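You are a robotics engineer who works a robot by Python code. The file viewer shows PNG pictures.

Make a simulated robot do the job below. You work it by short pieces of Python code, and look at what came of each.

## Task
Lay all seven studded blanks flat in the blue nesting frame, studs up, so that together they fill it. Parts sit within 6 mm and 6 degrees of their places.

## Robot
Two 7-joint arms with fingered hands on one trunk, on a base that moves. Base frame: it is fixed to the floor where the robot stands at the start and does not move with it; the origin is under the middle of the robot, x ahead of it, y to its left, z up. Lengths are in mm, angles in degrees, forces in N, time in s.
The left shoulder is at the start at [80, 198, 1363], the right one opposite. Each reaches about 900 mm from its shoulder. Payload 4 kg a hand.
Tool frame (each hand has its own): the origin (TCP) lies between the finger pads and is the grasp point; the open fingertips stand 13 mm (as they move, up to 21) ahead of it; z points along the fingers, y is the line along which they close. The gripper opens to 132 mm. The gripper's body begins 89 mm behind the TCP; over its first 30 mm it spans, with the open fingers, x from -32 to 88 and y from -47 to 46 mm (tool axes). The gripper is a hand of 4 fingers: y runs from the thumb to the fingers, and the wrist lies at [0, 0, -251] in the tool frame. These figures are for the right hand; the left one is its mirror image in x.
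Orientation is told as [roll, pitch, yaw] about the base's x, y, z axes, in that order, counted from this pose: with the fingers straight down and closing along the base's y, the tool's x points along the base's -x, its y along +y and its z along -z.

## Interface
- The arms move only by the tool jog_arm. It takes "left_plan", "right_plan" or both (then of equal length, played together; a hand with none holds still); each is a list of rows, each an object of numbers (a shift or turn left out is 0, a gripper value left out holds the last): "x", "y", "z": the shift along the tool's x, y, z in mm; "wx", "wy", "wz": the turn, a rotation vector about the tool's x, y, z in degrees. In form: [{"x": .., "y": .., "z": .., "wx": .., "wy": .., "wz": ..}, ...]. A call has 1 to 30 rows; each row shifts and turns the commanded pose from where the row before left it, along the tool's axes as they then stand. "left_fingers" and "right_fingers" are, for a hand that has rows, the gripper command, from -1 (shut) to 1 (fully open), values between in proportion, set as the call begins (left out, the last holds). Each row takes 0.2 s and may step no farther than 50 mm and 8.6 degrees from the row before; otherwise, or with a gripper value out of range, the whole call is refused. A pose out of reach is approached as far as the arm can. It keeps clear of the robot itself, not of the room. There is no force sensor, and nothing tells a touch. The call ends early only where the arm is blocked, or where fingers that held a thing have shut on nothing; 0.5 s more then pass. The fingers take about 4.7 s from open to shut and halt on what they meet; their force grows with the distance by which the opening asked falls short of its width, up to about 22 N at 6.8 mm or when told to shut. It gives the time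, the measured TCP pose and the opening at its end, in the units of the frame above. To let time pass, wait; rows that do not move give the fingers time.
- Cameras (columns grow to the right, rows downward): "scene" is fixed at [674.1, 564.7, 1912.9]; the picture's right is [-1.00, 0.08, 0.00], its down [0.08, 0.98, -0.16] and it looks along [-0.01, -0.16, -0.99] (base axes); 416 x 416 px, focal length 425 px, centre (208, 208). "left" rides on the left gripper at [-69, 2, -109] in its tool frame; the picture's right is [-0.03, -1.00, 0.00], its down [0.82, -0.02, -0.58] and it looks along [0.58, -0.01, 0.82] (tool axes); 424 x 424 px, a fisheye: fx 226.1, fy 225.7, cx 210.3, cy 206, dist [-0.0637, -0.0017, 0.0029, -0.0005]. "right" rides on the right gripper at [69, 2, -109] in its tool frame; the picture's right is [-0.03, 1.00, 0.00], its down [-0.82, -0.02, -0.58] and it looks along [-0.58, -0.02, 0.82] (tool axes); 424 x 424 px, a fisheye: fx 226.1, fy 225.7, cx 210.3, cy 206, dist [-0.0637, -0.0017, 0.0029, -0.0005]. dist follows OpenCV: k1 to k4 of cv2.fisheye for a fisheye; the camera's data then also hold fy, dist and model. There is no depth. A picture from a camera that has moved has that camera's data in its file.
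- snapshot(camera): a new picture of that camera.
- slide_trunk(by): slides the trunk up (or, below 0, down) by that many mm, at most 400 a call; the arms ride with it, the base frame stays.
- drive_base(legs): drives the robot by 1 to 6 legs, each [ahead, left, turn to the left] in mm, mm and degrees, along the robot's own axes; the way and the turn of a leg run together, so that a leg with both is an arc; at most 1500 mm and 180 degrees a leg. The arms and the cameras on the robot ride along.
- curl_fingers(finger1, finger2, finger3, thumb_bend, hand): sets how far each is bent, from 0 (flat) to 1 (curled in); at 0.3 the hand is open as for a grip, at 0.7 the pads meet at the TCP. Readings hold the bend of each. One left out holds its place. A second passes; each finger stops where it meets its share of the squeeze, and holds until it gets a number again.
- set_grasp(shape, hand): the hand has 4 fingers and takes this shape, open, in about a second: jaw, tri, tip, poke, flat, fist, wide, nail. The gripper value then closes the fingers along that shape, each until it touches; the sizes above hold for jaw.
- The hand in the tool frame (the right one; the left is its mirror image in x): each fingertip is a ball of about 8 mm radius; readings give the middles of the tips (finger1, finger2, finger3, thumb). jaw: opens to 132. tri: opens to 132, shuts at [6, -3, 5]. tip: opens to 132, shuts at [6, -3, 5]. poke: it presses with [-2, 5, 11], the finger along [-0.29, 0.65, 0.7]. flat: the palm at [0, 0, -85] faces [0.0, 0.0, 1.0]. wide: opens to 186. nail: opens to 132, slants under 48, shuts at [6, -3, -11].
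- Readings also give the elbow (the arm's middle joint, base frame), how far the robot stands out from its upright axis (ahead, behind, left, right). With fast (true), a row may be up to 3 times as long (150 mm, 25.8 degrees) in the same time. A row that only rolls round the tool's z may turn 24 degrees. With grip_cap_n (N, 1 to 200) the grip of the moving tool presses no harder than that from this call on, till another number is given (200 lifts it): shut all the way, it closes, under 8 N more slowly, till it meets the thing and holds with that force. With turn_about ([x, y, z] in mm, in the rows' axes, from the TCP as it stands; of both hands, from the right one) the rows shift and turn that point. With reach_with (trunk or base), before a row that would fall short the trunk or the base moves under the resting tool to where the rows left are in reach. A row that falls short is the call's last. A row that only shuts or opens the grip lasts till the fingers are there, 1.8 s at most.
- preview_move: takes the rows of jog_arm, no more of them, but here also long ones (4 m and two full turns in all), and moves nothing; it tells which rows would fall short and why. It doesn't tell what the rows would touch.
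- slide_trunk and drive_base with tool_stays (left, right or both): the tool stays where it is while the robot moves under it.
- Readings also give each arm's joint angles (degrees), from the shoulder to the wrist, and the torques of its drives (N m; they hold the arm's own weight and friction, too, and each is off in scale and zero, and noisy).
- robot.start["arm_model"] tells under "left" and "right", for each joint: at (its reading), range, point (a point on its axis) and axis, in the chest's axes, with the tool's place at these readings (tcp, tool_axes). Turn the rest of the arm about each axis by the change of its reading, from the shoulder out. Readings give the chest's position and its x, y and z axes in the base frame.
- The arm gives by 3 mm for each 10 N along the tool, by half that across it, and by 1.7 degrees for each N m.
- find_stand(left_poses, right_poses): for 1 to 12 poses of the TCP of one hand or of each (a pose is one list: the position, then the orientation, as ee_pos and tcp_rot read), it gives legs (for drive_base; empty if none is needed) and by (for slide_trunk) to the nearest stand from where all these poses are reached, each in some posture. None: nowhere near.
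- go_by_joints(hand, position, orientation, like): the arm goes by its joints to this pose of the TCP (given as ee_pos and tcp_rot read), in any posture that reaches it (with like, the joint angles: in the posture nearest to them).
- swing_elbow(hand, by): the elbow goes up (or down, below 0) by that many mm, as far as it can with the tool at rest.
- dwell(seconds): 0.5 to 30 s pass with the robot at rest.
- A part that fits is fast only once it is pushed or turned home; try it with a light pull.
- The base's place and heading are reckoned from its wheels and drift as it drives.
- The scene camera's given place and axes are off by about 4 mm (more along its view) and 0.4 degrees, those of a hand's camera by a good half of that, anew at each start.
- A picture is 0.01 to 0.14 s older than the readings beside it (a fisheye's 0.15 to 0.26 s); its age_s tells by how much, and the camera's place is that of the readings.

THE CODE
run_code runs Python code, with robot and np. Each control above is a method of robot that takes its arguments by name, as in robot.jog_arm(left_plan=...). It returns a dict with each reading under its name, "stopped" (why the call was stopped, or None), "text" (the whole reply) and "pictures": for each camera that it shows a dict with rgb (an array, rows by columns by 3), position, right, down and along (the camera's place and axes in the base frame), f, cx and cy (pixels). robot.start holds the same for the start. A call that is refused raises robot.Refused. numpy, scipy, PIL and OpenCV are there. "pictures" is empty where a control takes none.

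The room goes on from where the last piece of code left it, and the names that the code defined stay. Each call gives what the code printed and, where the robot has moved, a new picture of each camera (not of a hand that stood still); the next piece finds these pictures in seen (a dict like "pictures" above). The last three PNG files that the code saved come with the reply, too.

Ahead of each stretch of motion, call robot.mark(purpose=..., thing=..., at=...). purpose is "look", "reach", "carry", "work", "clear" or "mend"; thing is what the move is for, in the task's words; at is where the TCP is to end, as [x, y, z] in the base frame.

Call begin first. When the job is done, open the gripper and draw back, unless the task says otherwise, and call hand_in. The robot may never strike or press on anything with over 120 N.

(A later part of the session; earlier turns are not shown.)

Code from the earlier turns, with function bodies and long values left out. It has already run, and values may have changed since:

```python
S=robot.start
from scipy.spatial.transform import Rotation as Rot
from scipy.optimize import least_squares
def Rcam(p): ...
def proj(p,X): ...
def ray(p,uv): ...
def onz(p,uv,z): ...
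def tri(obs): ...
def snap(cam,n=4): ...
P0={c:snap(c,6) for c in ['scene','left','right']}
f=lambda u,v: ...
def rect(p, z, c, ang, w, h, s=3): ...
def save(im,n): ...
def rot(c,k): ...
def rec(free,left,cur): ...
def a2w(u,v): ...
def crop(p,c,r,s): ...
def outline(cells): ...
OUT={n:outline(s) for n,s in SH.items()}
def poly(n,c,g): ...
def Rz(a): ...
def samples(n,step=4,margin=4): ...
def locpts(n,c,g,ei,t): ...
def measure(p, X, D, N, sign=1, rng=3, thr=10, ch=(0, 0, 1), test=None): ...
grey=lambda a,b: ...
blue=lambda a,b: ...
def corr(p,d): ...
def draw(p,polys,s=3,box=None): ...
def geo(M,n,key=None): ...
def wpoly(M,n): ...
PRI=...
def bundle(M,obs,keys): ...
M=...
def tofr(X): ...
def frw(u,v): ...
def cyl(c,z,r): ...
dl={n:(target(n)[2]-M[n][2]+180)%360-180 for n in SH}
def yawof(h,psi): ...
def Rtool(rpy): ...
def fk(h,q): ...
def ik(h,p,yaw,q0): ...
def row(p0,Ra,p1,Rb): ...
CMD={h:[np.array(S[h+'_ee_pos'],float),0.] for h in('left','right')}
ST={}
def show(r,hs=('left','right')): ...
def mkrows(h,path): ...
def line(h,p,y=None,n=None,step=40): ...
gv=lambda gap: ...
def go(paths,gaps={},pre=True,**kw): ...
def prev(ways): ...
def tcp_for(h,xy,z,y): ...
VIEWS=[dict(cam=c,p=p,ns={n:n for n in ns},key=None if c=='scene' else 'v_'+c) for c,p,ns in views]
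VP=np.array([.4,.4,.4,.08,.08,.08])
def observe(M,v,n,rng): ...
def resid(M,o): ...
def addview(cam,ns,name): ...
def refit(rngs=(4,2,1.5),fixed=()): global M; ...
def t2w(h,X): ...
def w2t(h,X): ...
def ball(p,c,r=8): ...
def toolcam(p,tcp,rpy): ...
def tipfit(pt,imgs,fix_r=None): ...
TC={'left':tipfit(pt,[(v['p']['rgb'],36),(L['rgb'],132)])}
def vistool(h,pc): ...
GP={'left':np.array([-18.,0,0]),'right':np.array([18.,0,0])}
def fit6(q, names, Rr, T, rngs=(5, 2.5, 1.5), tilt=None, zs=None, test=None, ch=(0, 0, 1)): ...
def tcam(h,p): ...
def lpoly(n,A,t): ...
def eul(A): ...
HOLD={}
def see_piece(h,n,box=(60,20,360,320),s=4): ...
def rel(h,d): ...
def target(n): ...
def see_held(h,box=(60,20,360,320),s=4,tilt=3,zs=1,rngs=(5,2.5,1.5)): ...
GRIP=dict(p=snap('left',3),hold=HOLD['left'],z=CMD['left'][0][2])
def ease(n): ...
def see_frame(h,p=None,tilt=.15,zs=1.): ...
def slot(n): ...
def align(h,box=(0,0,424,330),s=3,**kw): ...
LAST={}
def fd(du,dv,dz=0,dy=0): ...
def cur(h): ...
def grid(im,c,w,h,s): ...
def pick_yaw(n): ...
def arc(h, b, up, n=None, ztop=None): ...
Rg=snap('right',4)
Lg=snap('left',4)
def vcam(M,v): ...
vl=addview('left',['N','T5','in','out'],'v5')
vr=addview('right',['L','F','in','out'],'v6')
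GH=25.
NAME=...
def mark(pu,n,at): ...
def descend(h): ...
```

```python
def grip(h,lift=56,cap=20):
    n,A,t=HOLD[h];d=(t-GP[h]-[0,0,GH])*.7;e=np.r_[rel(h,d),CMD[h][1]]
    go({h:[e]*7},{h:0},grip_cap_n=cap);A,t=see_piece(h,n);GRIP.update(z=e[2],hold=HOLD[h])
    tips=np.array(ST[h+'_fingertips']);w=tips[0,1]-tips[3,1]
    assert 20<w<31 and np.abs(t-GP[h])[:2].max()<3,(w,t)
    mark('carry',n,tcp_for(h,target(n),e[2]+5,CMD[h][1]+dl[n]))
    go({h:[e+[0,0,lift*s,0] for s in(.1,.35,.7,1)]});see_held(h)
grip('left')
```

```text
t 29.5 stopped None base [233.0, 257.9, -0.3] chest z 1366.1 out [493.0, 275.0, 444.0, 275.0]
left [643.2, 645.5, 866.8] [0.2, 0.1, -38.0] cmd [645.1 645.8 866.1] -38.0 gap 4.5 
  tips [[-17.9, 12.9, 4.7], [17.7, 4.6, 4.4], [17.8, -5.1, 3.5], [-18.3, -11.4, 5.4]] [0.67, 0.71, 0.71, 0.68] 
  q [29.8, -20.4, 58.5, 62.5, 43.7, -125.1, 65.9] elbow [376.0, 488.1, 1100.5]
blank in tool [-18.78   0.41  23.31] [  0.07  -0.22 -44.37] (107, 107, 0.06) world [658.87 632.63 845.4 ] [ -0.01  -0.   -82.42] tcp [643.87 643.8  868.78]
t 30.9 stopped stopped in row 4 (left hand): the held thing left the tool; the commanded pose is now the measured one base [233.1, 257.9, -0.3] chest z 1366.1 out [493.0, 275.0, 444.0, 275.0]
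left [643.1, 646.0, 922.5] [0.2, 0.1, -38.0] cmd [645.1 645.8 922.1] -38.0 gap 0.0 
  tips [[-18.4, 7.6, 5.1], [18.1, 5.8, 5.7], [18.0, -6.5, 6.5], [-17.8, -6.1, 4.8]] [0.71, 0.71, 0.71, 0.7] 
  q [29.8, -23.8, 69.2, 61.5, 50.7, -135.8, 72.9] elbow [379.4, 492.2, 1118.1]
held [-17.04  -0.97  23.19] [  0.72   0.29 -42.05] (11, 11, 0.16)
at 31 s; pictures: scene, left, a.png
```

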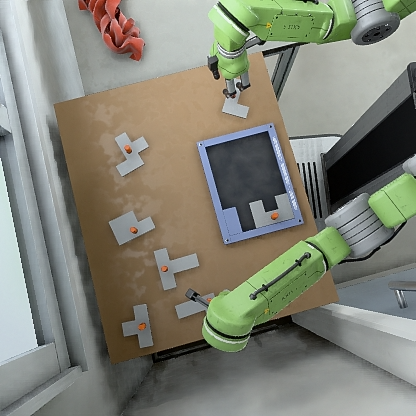

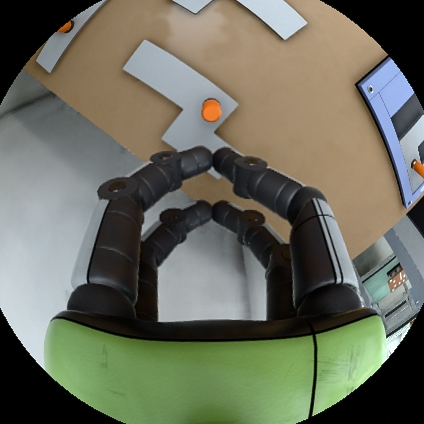

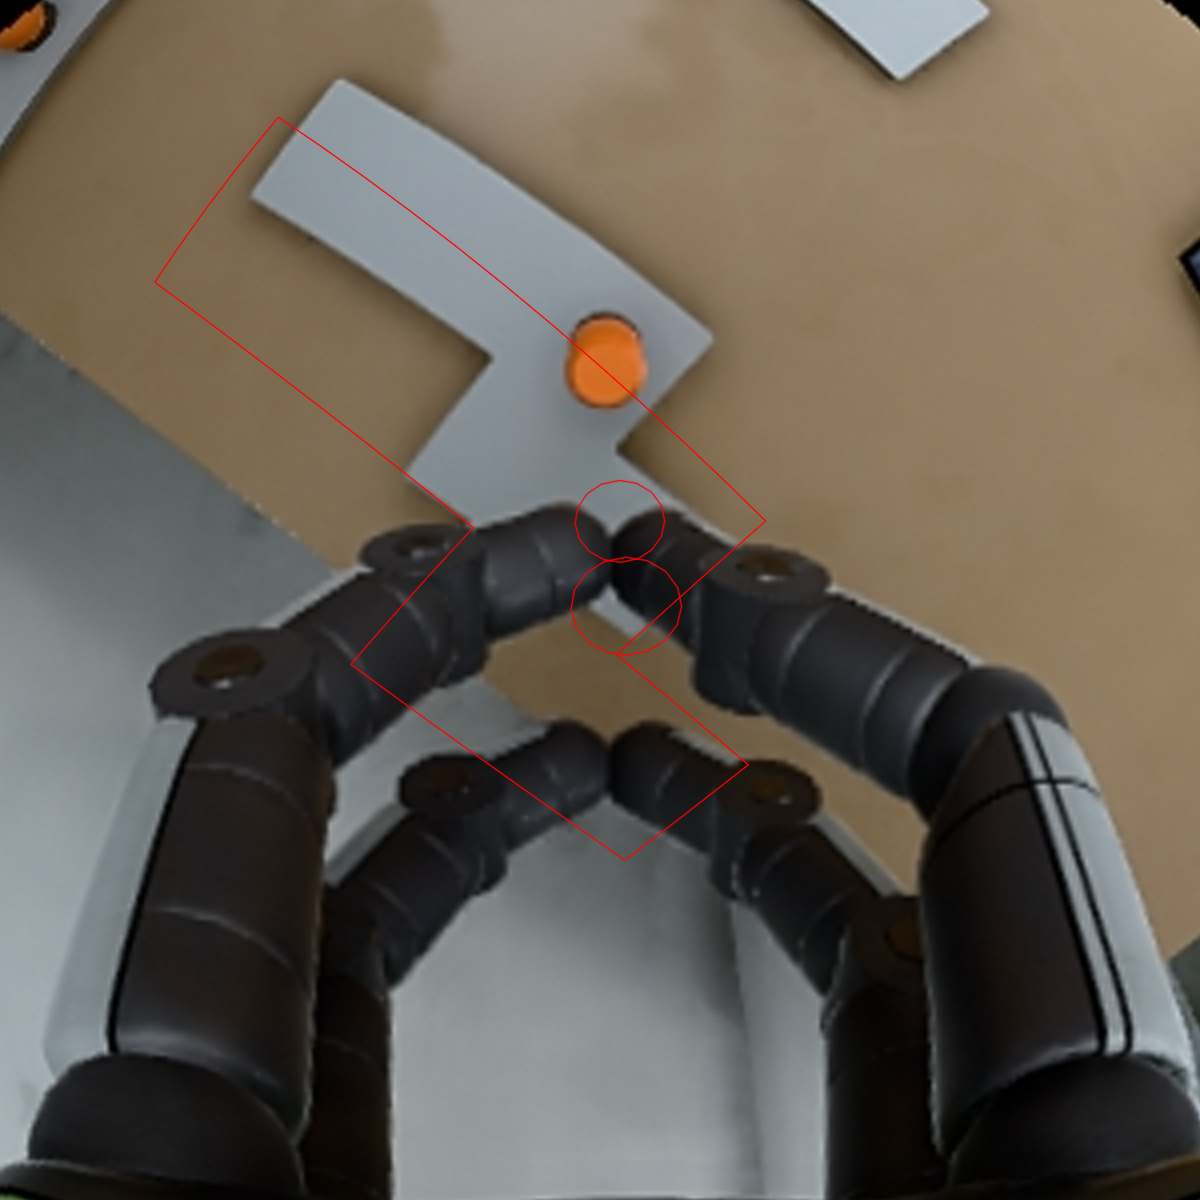

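```python
print(ST['text'][:300]);print(ST['left_joint torques'])
CMD['left']=[np.array(ST['left_ee_pos'],float),float(ST['left_tcp_rot'][2])]
p=snap('left',3);pc=corr(p,M['left']);zp=M['zp'][0]
cu=lambda u,v:(60+(u+.5)/4-.5,20+(v+.5)/4-.5)
s0=onz(pc,cu(606,342),zp);a=onz(pc,cu(715,337),zp);b=onz(pc,cu(341,78),zp)
print(M['N'],s0,np.degrees(np.arctan2(*(b-a)[1::-1]))-90)
for v in VIEWS:
    if 'N' in v['ns']:v['ns']['N']='N0'
M['N0']=M['N'].copy();M['N']=np.r_[s0[:2],np.degrees(np.arctan2(*(b-a)[1::-1]))-90]
A,t=see_piece('left','N')
save(np.hstack([crop(vr['p'],(222,300),35,9),crop(Lg,(130,85),65,4.847)[:630]]),'b.png')
```

```text
time: 30.9
left_ee_pos: [643.1, 646.0, 922.5]
left_tcp_rot: [0.2, 0.1, -38.0]
left_finger_gap: 0.0
left_shape: tri
left_bend: [0.71, 0.71, 0.71, 0.7]
left_fingertips: [[-18.4, 7.6, 5.1], [18.1, 5.8, 5.7], [18.0, -6.5, 6.5], [-17.8, -6.1, 4.8]]
left_joint angles: [29.8, -23.8, 69.2, 61.5, 50.7, -135.
[0.91, 9.32, 10.65, 4.62, 0.01, 0.13, -0.15]
[658.13628892 633.1589072  -82.59081102] [673.15484308 621.38751215 843.06532398] -76.06186968007339
blank in tool [-36.32   1.71  79.12] [ -0.03  -0.14 -37.93] (144, 145, 0.13) world [672.84 621.78 843.47] [ -0.02   0.02 -75.98] tcp [643.23 642.61 922.66]
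at 31 s; pictures: a.png, b.png
```

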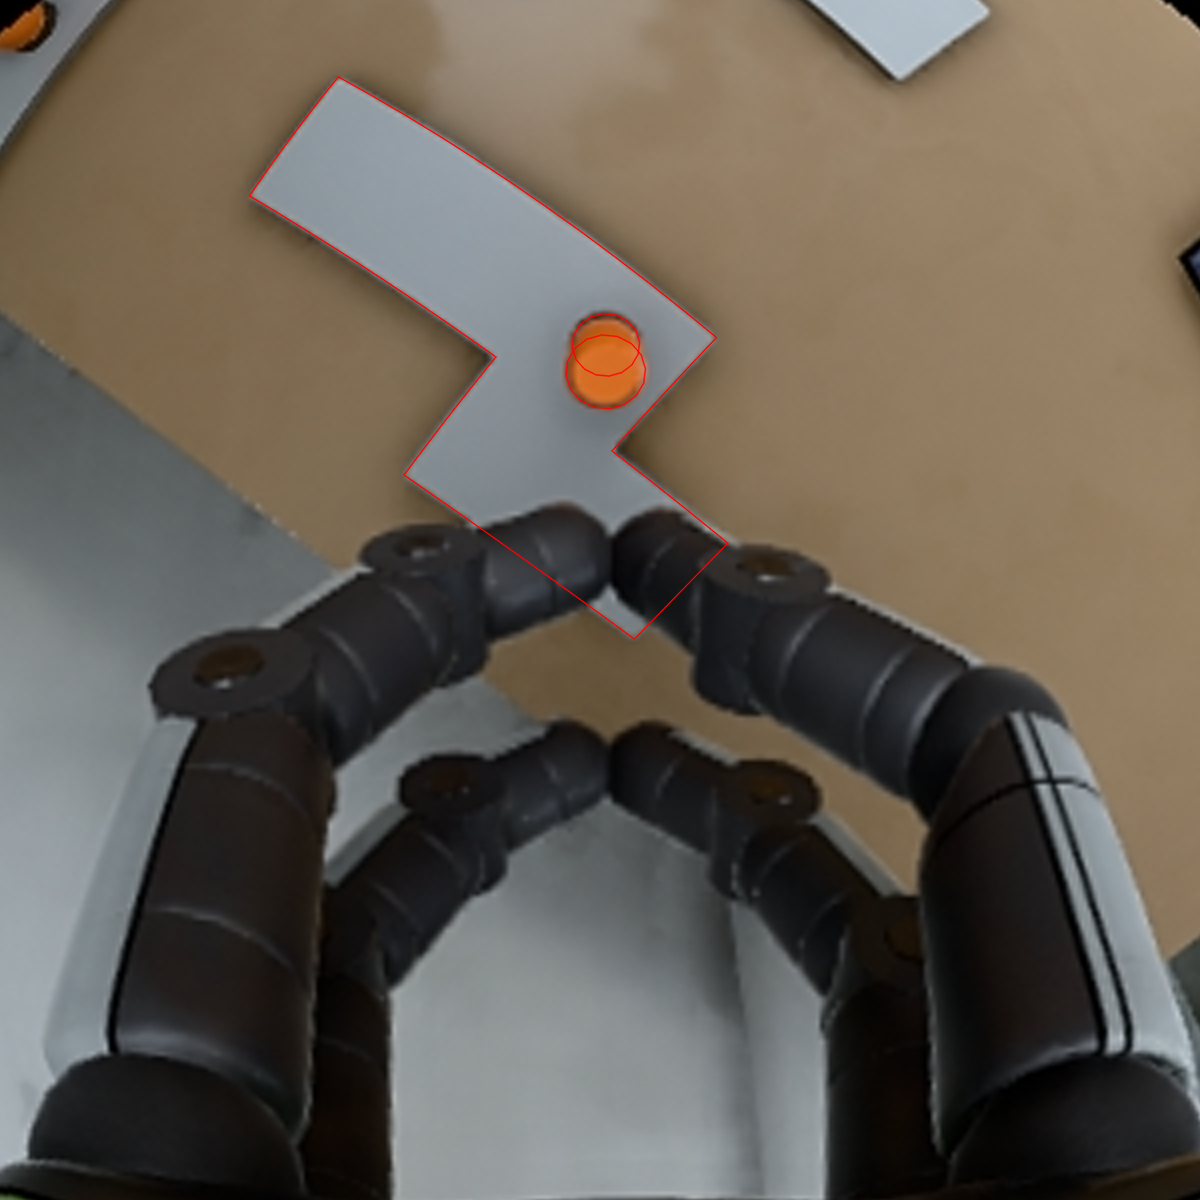

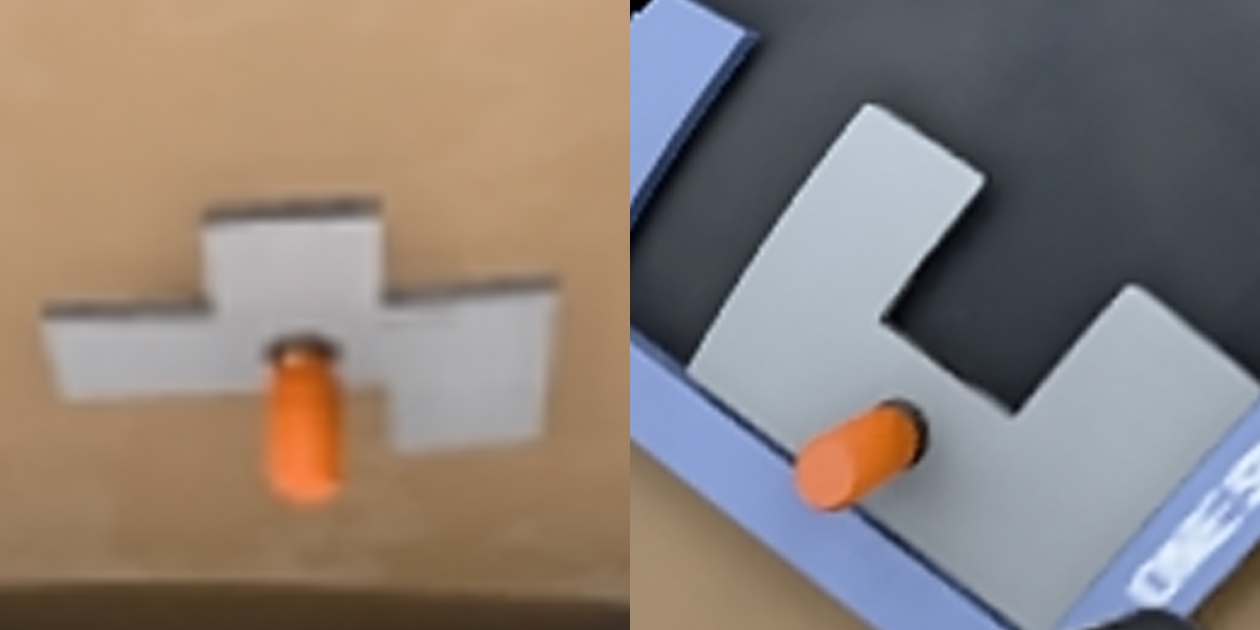

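```python
GP['left']=np.array([-17.7,0,0]);h='left'
n,A,t=HOLD[h];y=CMD[h][1]+7;e=rel(h,t-[0,0,GH])-Rtool([0,0,y])@GP[h];a=cur(h);b=np.r_[e,y]
mark('mend','N',e)
path=[a+(b-a)*[u,u,w,u] for u,w in[(.15,.04),(.4,.12),(.7,.25),(.92,.42),(1,.65),(1,.88),(1,1)]]
go({h:path},{h:24});A,t=see_piece(h,'N');print(ST['left_joint torques'])
dl['N']=(target('N')[2]-M['N'][2]+180)%360-180
```

```text
t 32.7 stopped None base [233.1, 257.9, -0.3] chest z 1366.1 out [512.0, 275.0, 441.0, 275.0]
left [656.6, 633.7, 869.7] [0.0, 0.1, -31.3] cmd [657.6 634.1 868.4] -31.0 gap 25.2 
  tips [[-17.8, 20.1, 5.2], [17.9, 20.1, 5.4], [18.5, -19.8, 4.9], [-18.0, -19.6, 5.0]] [0.63, 0.63, 0.63, 0.62] 
  q [27.3, -20.0, 61.0, 58.7, 43.2, -124.0, 74.6] elbow [385.3, 492.4, 1105.9]
blank in tool [-17.62  -0.2   28.61] [  0.06   0.14 -44.65] (132, 135, 0.14) world [672.83 622.32 840.86] [  0.05   0.06 -75.84] tcp [657.86 631.66 869.46]
[0.95, 9.95, 10.42, 5.15, -0.14, 0.31, -0.19]
at 33 s; pictures: scene, left, a.png
```

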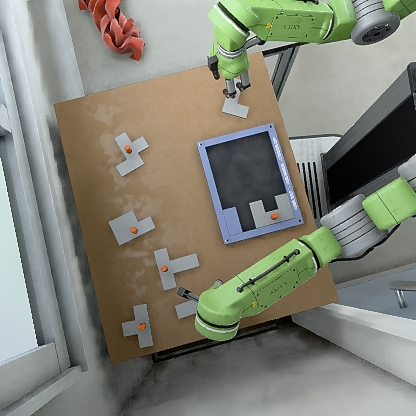

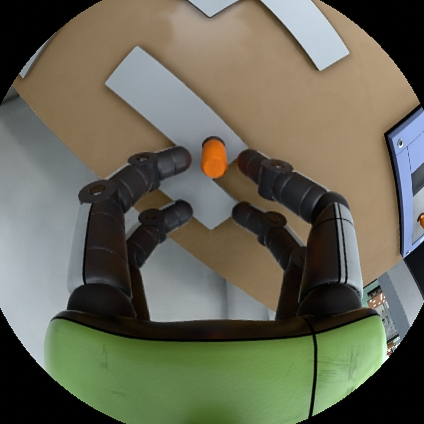

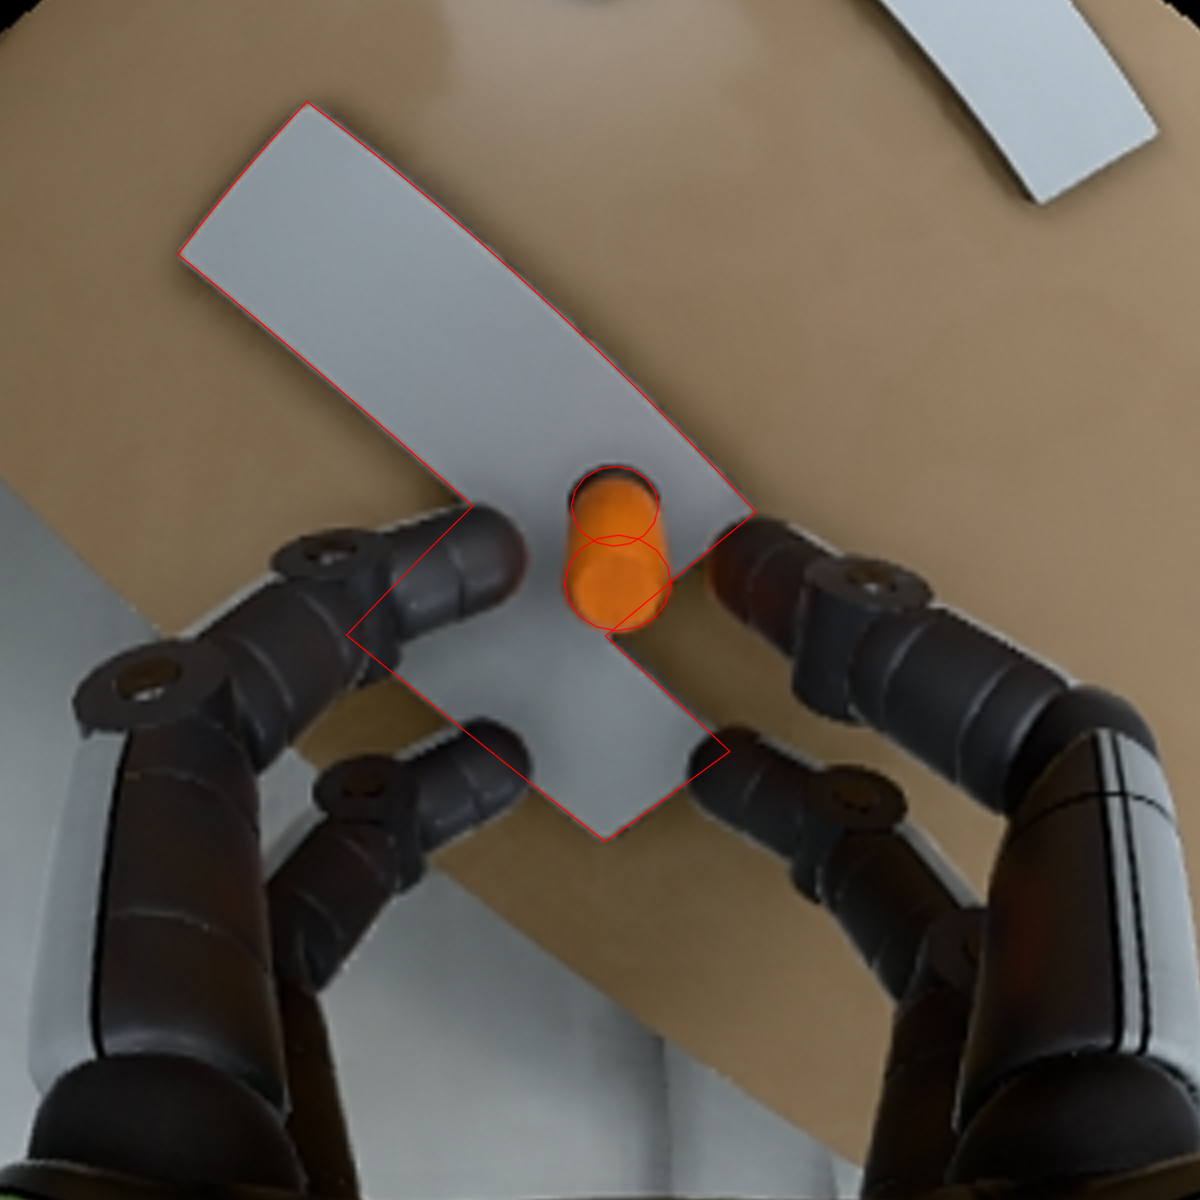

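```python
def close(h,cap=10,nrows=7):
    n,A,t=HOLD[h];d=(t-GP[h]-[0,0,GH+1])*[.8,.7,.7];e=np.r_[rel(h,d),CMD[h][1]]
    go({h:[e]*nrows},{h:0},grip_cap_n=cap);A,t=see_piece(h,n);GRIP.update(z=e[2],hold=HOLD[h]);print(ST[h+'_joint torques'])
close('left')
```

```text
t 34.5 stopped None base [233.1, 257.9, -0.3] chest z 1366.1 out [512.0, 275.0, 432.0, 275.0]
left [656.6, 632.5, 865.9] [0.0, 0.1, -31.3] cmd [657.5 634.  866.6] -31.0 gap 7.2 
  tips [[-18.7, 12.7, 5.1], [18.2, 5.7, 4.1], [18.4, -5.9, 3.9], [-18.2, -12.3, 5.5]] [0.67, 0.71, 0.71, 0.67] 
  q [27.3, -19.8, 60.6, 58.7, 42.9, -123.4, 74.2] elbow [383.4, 491.7, 1107.2]
blank in tool [-16.96  -0.02  22.92] [ -0.01  -0.07 -44.65] (108, 113, 0.08) world [672.64 622.48 843.95] [  0.01   0.02 -75.9 ] tcp [658.16 631.26 866.89]
[1.24, 10.01, 10.96, 5.17, -0.12, 0.19, -0.2]
at 35 s; pictures: scene, left, a.png
```

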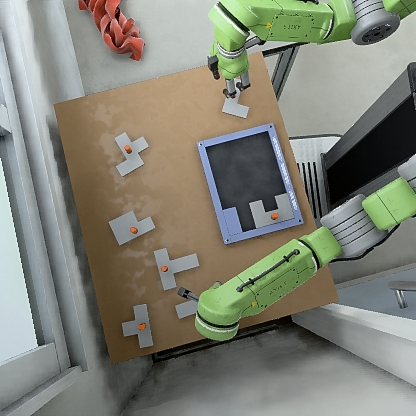

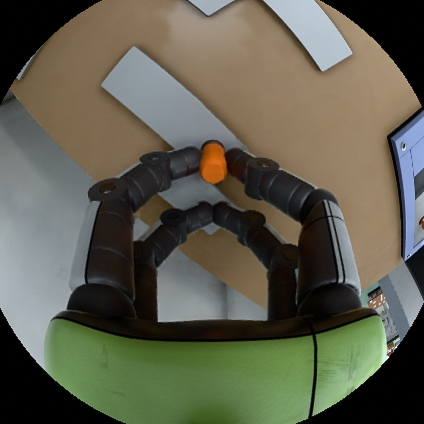

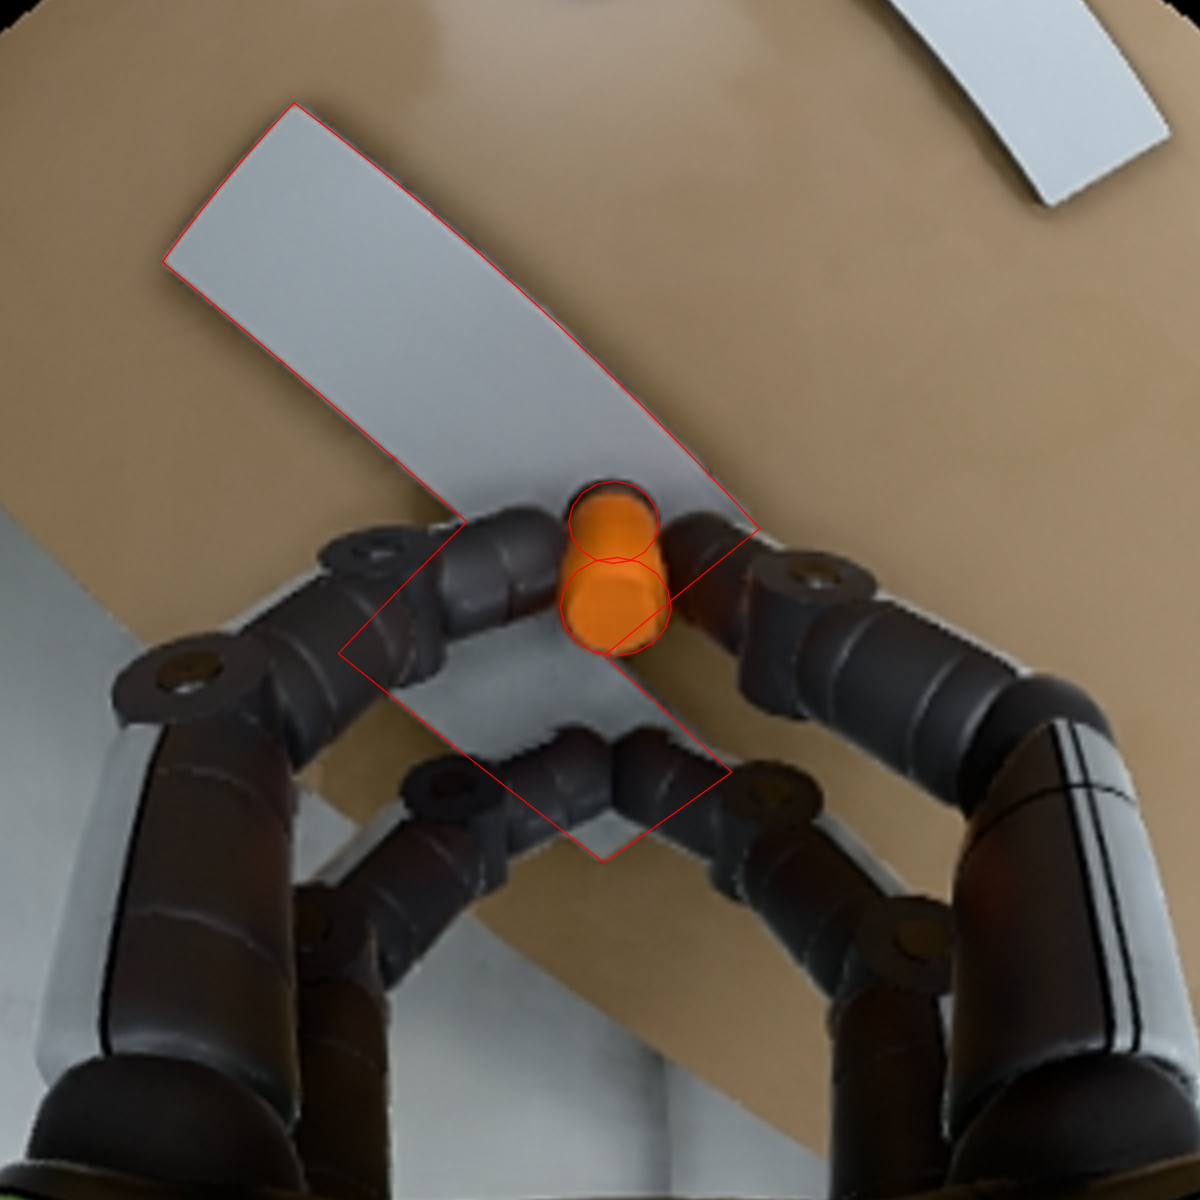

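```python
mark('carry','N',tcp_for('left',target('N'),872,CMD['left'][1]+dl['N']))
a=cur('left');go({'left':[a+[0,0,d,0] for d in(3,7,12)]});p=see_held('left');print(ST['left_joint torques'])
```

```text
t 35.5 stopped None base [233.0, 257.9, -0.3] chest z 1366.1 out [513.0, 275.0, 432.0, 275.0]
left [657.6, 632.9, 878.7] [0.0, 0.1, -31.3] cmd [657.5 634.  878.6] -31.0 gap 7.1 
  tips [[-18.7, 12.7, 5.1], [18.2, 5.7, 4.1], [18.4, -5.9, 3.9], [-17.7, -11.9, 3.5]] [0.67, 0.71, 0.71, 0.67] 
  q [27.1, -20.7, 62.9, 58.7, 44.3, -125.8, 75.8] elbow [382.5, 490.8, 1107.7]
held [-16.93  -1.57  23.1 ] [ -3.39  -3.16 -43.69] (110, 114, 0.12)
[0.71, 10.58, 11.53, 5.37, 0.0, 0.18, -0.11]
at 36 s; pictures: scene, left, a.png
```

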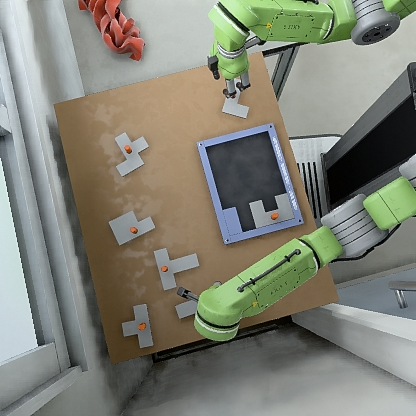

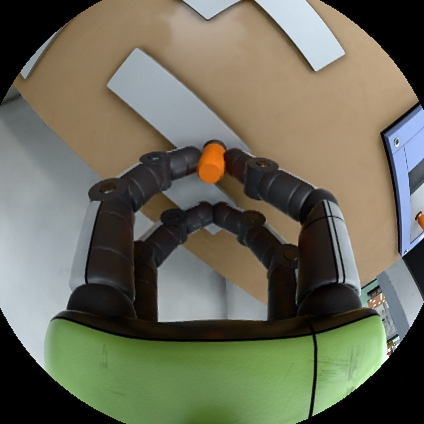

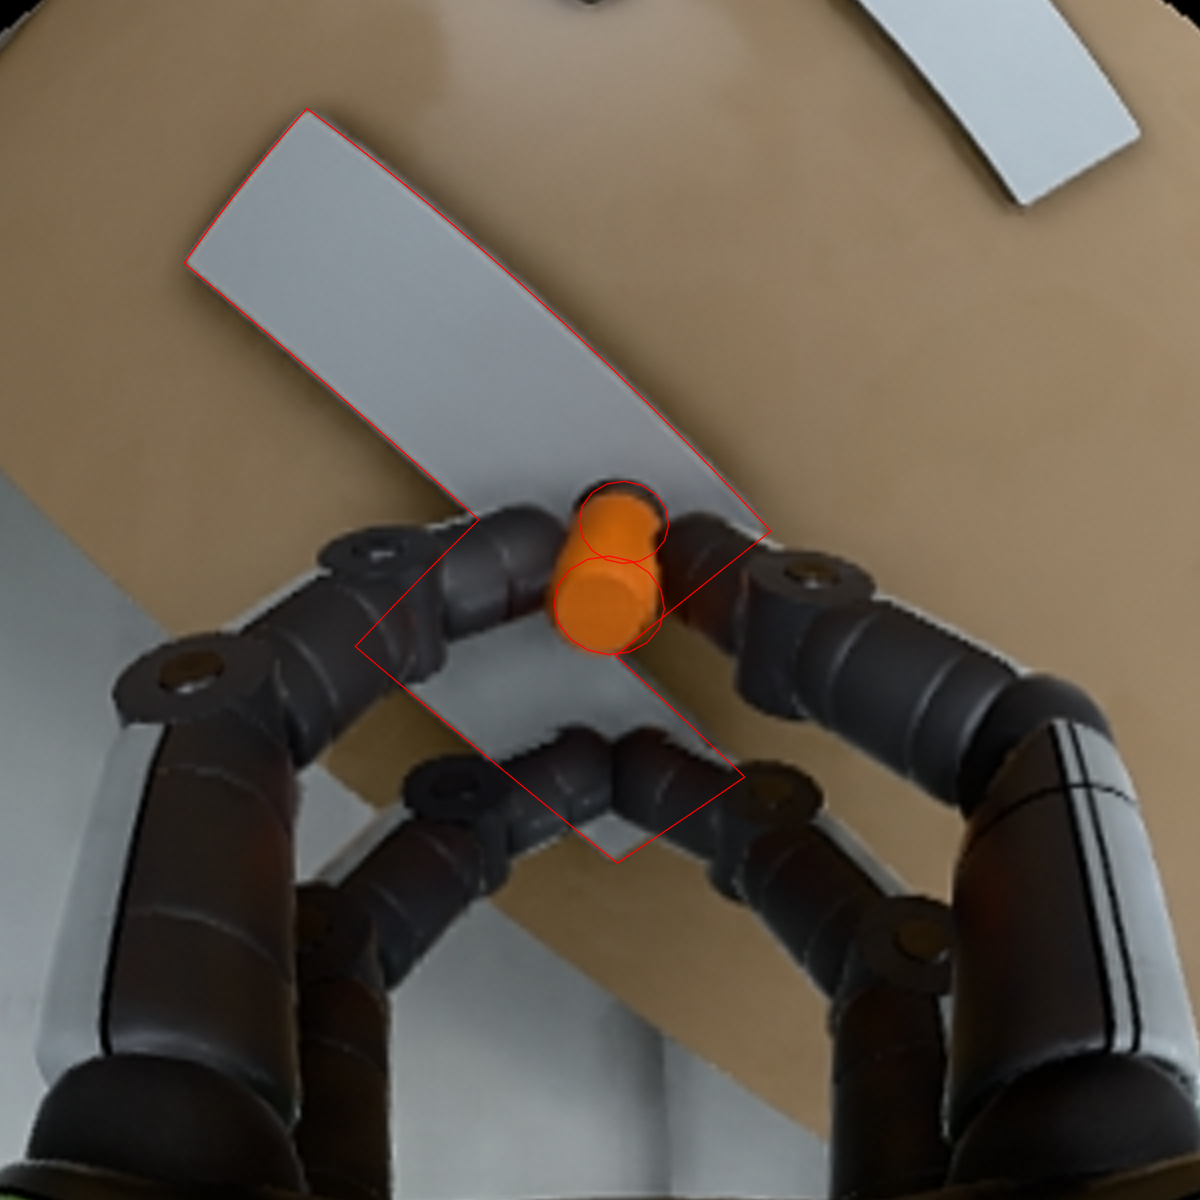

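```python
def tilt_of(A):
    nz=-A[:,2];return np.degrees([np.arctan2(-nz[1],nz[2]),np.arctan2(nz[0],nz[2])]) # blank's turn about tool x, y
for i in range(3):
    p=see_held('left',tilt=5,zs=1);print(tilt_of(HOLD['left'][1]).round(2),robot.snapshot(camera='scene')['time'])
```

```text
held [-17.    -1.53  23.04] [ -3.54  -3.2  -43.63] (110, 115, 0.11)
Traceback (most recent call last):
  File "code36", line 5, in <module>
    p=see_held('left',tilt=5,zs=1);print(tilt_of(HOLD['left'][1]).round(2),robot.snapshot(camera='scene')['time'])
                                                                           ~~~~~~~~~~~~~~~~~~~~~~~~~~~~~~^^^^^^^^
KeyError: 'time'
at 36 s; pictures: a.png
```

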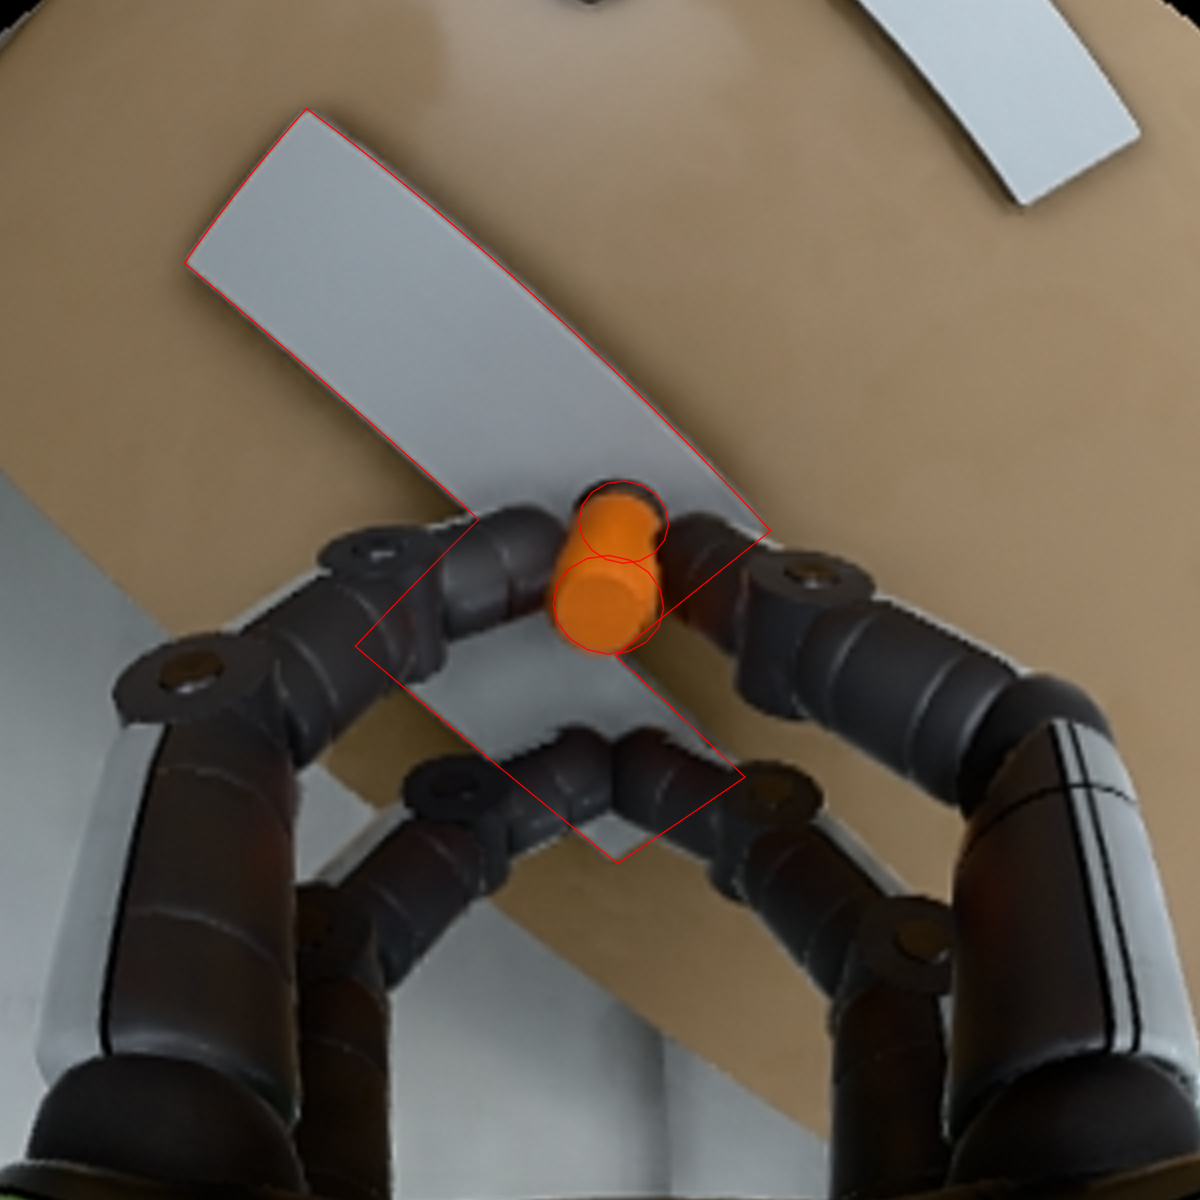

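```python
TILT={'left':np.zeros(2),'right':np.zeros(2)}
def six(q): q=np.asarray(q,float);return q if len(q)==6 else np.r_[q,0,0]
def R6(q): return Rtool([0,0,q[3]])@Rot.from_rotvec(np.radians([q[4],q[5],0])).as_matrix()
def cur(h): return np.r_[CMD[h][0],CMD[h][1],TILT[h]]
def mkrows(h,path):
    a=cur(h);rows=[]
    for q in map(six,path): rows.append(row(a[:3],R6(a),q[:3],R6(q)));a=q
    return rows
def go(paths,gaps={},pre=True,**kw):
    args={h+'_plan':mkrows(h,p) for h,p in paths.items()}
    if pre:
        t=robot.preview_move(**args)['text']
        if not t.startswith('every row is in reach'): raise RuntimeError(t)
    for h,g in gaps.items():args[h+'_fingers']=gv(g)
    r=robot.jog_arm(**args,**kw)
    for h,p in paths.items():
        q=six(p[-1]);CMD[h]=[q[:3].copy(),float(q[3])];TILT[h]=q[4:].copy()
    show(r,list(paths))
    if r['stopped']: raise RuntimeError(r['stopped'])
    return r
def rel(h,d): return CMD[h][0]+R6(cur(h))@np.asarray(d,float)
up=lambda d:np.array([0,0,d,0,0,0.])
a=cur('left');go({'left':[a+up(d) for d in(6,15,26,37,46)]});p=see_held('left',tilt=5);print(tilt_of(HOLD['left'][1]),ST['left_joint torques'])
```

```text
t 36.9 stopped None base [233.1, 257.9, -0.3] chest z 1366.1 out [512.0, 275.0, 433.0, 275.0]
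left [657.1, 631.9, 925.5] [0.0, 0.1, -31.3] cmd [657.5 634.  924.6] -31.0 gap 7.1 
  tips [[-18.7, 12.7, 5.1], [18.2, 5.7, 4.1], [18.4, -5.9, 3.9], [-18.4, -11.1, 4.6]] [0.67, 0.71, 0.71, 0.67] 
  q [27.3, -23.3, 71.8, 57.6, 49.9, -134.4, 81.3] elbow [388.5, 492.1, 1129.8]
held [-16.67  -1.28  23.37] [ -3.96  -3.47 -43.59] (99, 103, 0.06)
[5.26230735 0.22492217] [1.1, 10.54, 11.9, 5.56, 0.01, 0.19, -0.14]
at 37 s; pictures: scene, left, a.png
```

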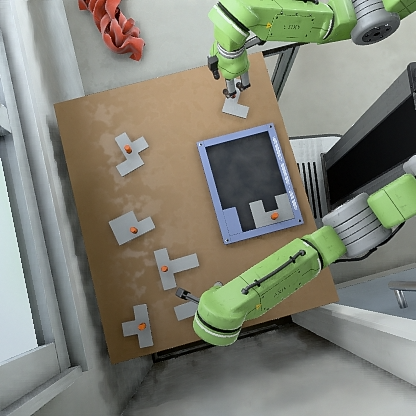

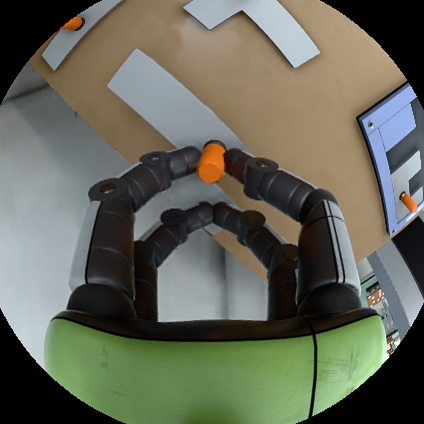

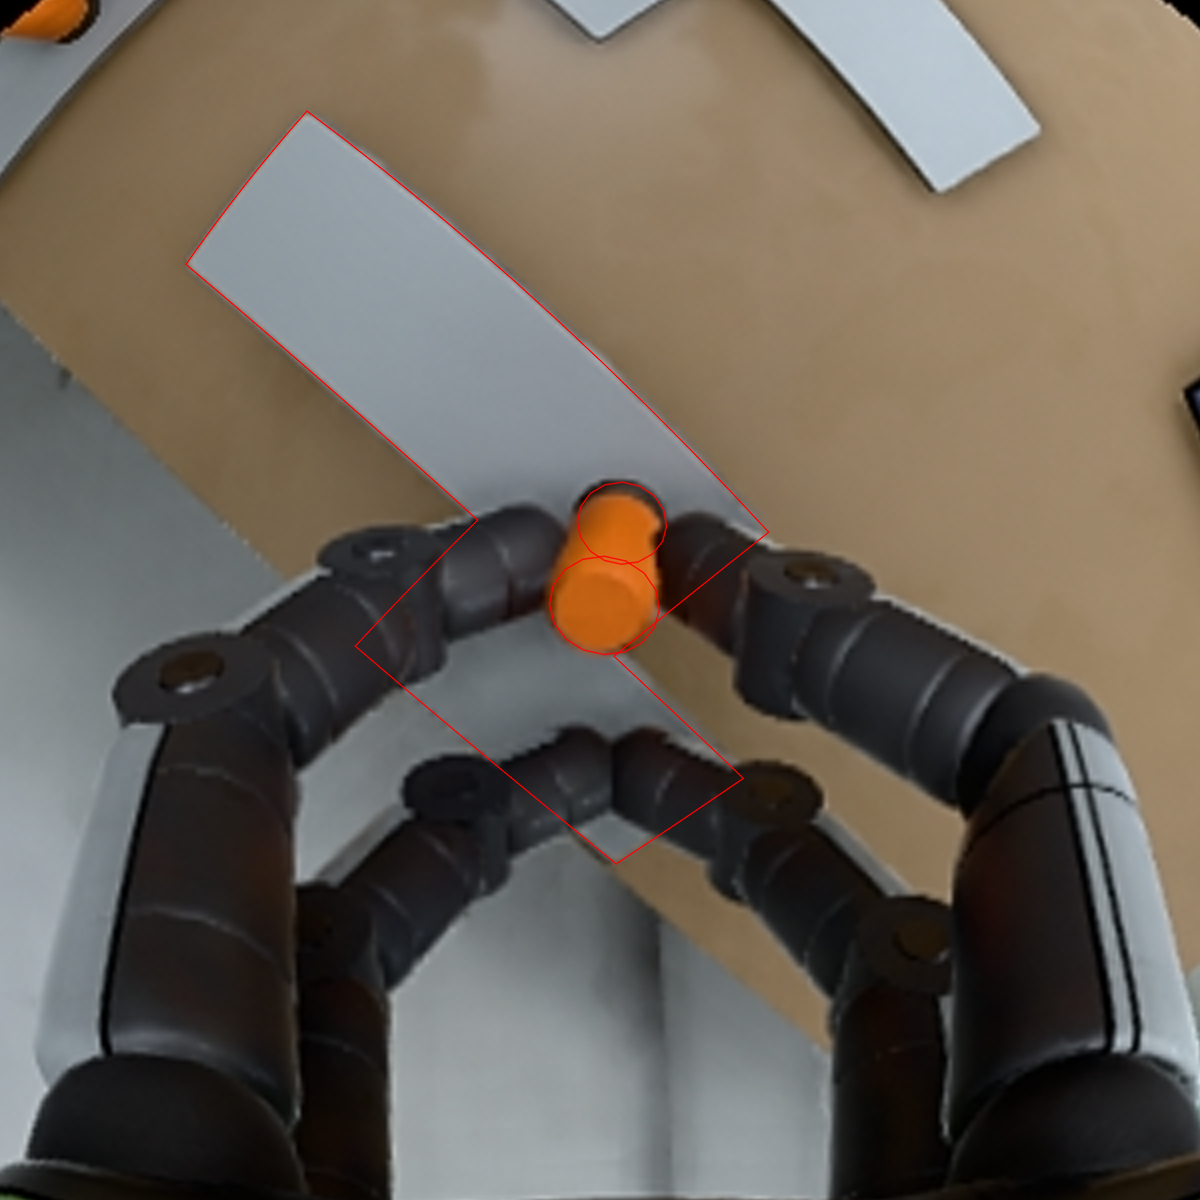

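```python
def to6(p,Rt,yref):
    r=least_squares(lambda x:Rot.from_matrix(R6(np.r_[0,0,0,x]).T@Rt).as_rotvec(),[yref,0,0]);return np.r_[p,r.x]
OFFS={'left':np.array([0,1.5,0.]),'right':np.zeros(3)}
def carry(h,above=9,vmax=36,wmax=8.4):
    n,A,t=HOLD[h];T=target(n);Rt=Rz(T[2])@A.T
    b=to6(np.r_[T[:2],M['zf'][0]+above]-Rt@t+OFFS[h],Rt,CMD[h][1]+dl[n]);a=cur(h);dz=a[2]-b[2]
    k=int(np.ceil(1.33*max(np.linalg.norm((b-a)[:2])/vmax,abs(b[3]-a[3])/wmax)))
    path=[a+(b+up(dz)-a)*s for s in ease(k)]
    path[-2]-=up(1.5);path[-1]-=up(6)
    path+=[b+up((dz-6)*s) for s in(.62,.22,0)]
    for i in range(0,len(path),30):go({h:path[i:i+30]})
def align(h,box=(0,0,424,330),s=3,level=True,**kw):
    p=see_held(h,**kw);n,A,t=HOLD[h];B,u=see_frame(h,p);Rs,ts=slot(n)
    e=B.T@(t-u)-ts;ang=eul(B.T@A@Rs.T)
    print('OFF slot u,v,z',e.round(2),'tilt/yaw',ang.round(2))
    q=tcam(h,p);save(draw(q,[lpoly(n,A,t),lpoly('in',B,u),lpoly('out',B,u)],s,box),'a.png')
    c=cur(h);Rc_=R6(c);stud=c[:3]+Rc_@(t-B@np.r_[e[:2],0])
    Rn=Rc_@B@Rs@A.T if level else Rz(-ang[2])@Rc_
    g=to6(stud-Rn@t,Rn,c[3])
    LAST.update(p=p,B=B,u=u,e=e,ang=ang);print('goal',g.round(2));return g
def fd(du,dv,dz=0,dy=0): return np.r_[Rz(M['fr'][2])@[du,dv,dz],dy,0,0]
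carry('left');G=align('left')
```

```text
t 39.3 stopped stopped in row 7 (right hand): the arm was blocked; the commanded pose is now the measured one base [233.1, 257.9, -0.3] chest z 1366.5 out [432.0, 275.0, 353.0, 275.0]
left [604.3, 556.0, 922.0] [2.1, 0.2, -59.2] cmd [483.  371.1 883.1] -125.91 gap 7.0 
  tips [[-18.7, 12.7, 5.1], [18.2, 5.7, 4.1], [18.4, -5.9, 3.9], [-18.1, -11.6, 4.9]] [0.67, 0.71, 0.71, 0.67] 
  q [18.6, -43.7, 72.7, 78.7, 49.1, -134.1, 61.7] elbow [311.7, 454.9, 1116.2]
Traceback (most recent call last):
  File "code38", line 23, in <module>
    carry('left');G=align('left')
    ~~~~~^^^^^^^^
  File "code38", line 12, in carry
    for i in range(0,len(path),30):go({h:path[i:i+30]})
                                   ~~^^^^^^^^^^^^^^^^^^
  File "code37", line 20, in go
    if r['stopped']: raise RuntimeError(r['stopped'])
                     ^^^^^^^^^^^^^^^^^^^^^^^^^^^^^^^^
RuntimeError: stopped in row 7 (right hand): the arm was blocked; the commanded pose is now the measured one
at 39 s; pictures: scene, left
```

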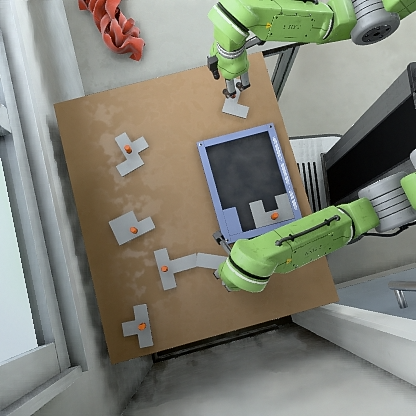

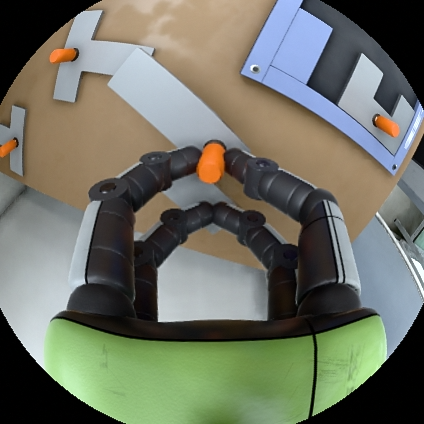

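```python
print(ST['text'])
def sync(h):
    q=to6(np.array(ST[h+'_ee_pos'],float),Rtool(ST[h+'_tcp_rot']),ST[h+'_tcp_rot'][2]);CMD[h]=[q[:3],float(q[3])];TILT[h]=q[4:];print(h,q.round(2))
sync('left')
s1=snap('scene',3);r1=snap('right',3);p=see_held('left',box=(0,0,424,424),s=3)
save(draw(s1,[]),'b.png');save(draw(r1,[]),'c.png')
```

```text
time: 39.3
left_ee_pos: [604.3, 556.0, 922.0]
left_tcp_rot: [2.1, 0.2, -59.2]
left_finger_gap: 7.0
left_shape: tri
left_bend: [0.67, 0.71, 0.71, 0.67]
left_fingertips: [[-18.7, 12.7, 5.1], [18.2, 5.7, 4.1], [18.4, -5.9, 3.9], [-18.1, -11.6, 4.9]]
left_joint angles: [18.6, -43.7, 72.7, 78.7, 49.1, -134.1, 61.7]
left_joint torques: [1.27, 4.9, 12.11, 5.35, 0.0, 0.18, -0.12]
left_elbow: [311.7, 454.9, 1116.2]
right_ee_pos: [585.2, 95.6, 940.3]
right_tcp_rot: [0.3, 0.1, 23.5]
right_finger_gap: 28.5
right_shape: tri
right_bend: [0.61, 0.61, 0.61, 0.61]
right_fingertips: [[17.4, 22.7, 5.9], [-17.6, 21.9, 6.4], [-18.1, -22.2, 5.8], [17.7, -22.9, 4.9]]
right_joint angles: [-7.1, -46.4, 69.2, 89.6, 120.5, 147.5, 14.1]
right_joint torques: [-0.06, 4.27, 10.21, 6.67, 0.03, 0.01, 0.07]
right_elbow: [289.1, 54.4, 1107.7]
left joints allow a turn about the tool's z of: [250.0, 0.0]
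trunk travel left (down, up): [-775.0, 65.0]
robot x, y, heading: [233.1, 257.9, -0.3]
stands out: [432.0, 275.0, 353.0, 275.0]
chest position: [234.2, 256.8, 1366.5]
chest axes: [[1.0, 0.0021, -0.0015], [-0.0021, 1.0, -0.0006], [0.0014, 0.0006, 1.0]]
stopped in row 7 (right hand): the arm was blocked; the commanded pose is now the measured one
left [604.3 556.  922.  -59.2  -2.1   0.2]
held [-17.15  -0.93  23.9 ] [ -4.16  -3.48 -43.91] (106, 108, 0.08)
at 39 s; pictures: a.png, b.png, c.png
```

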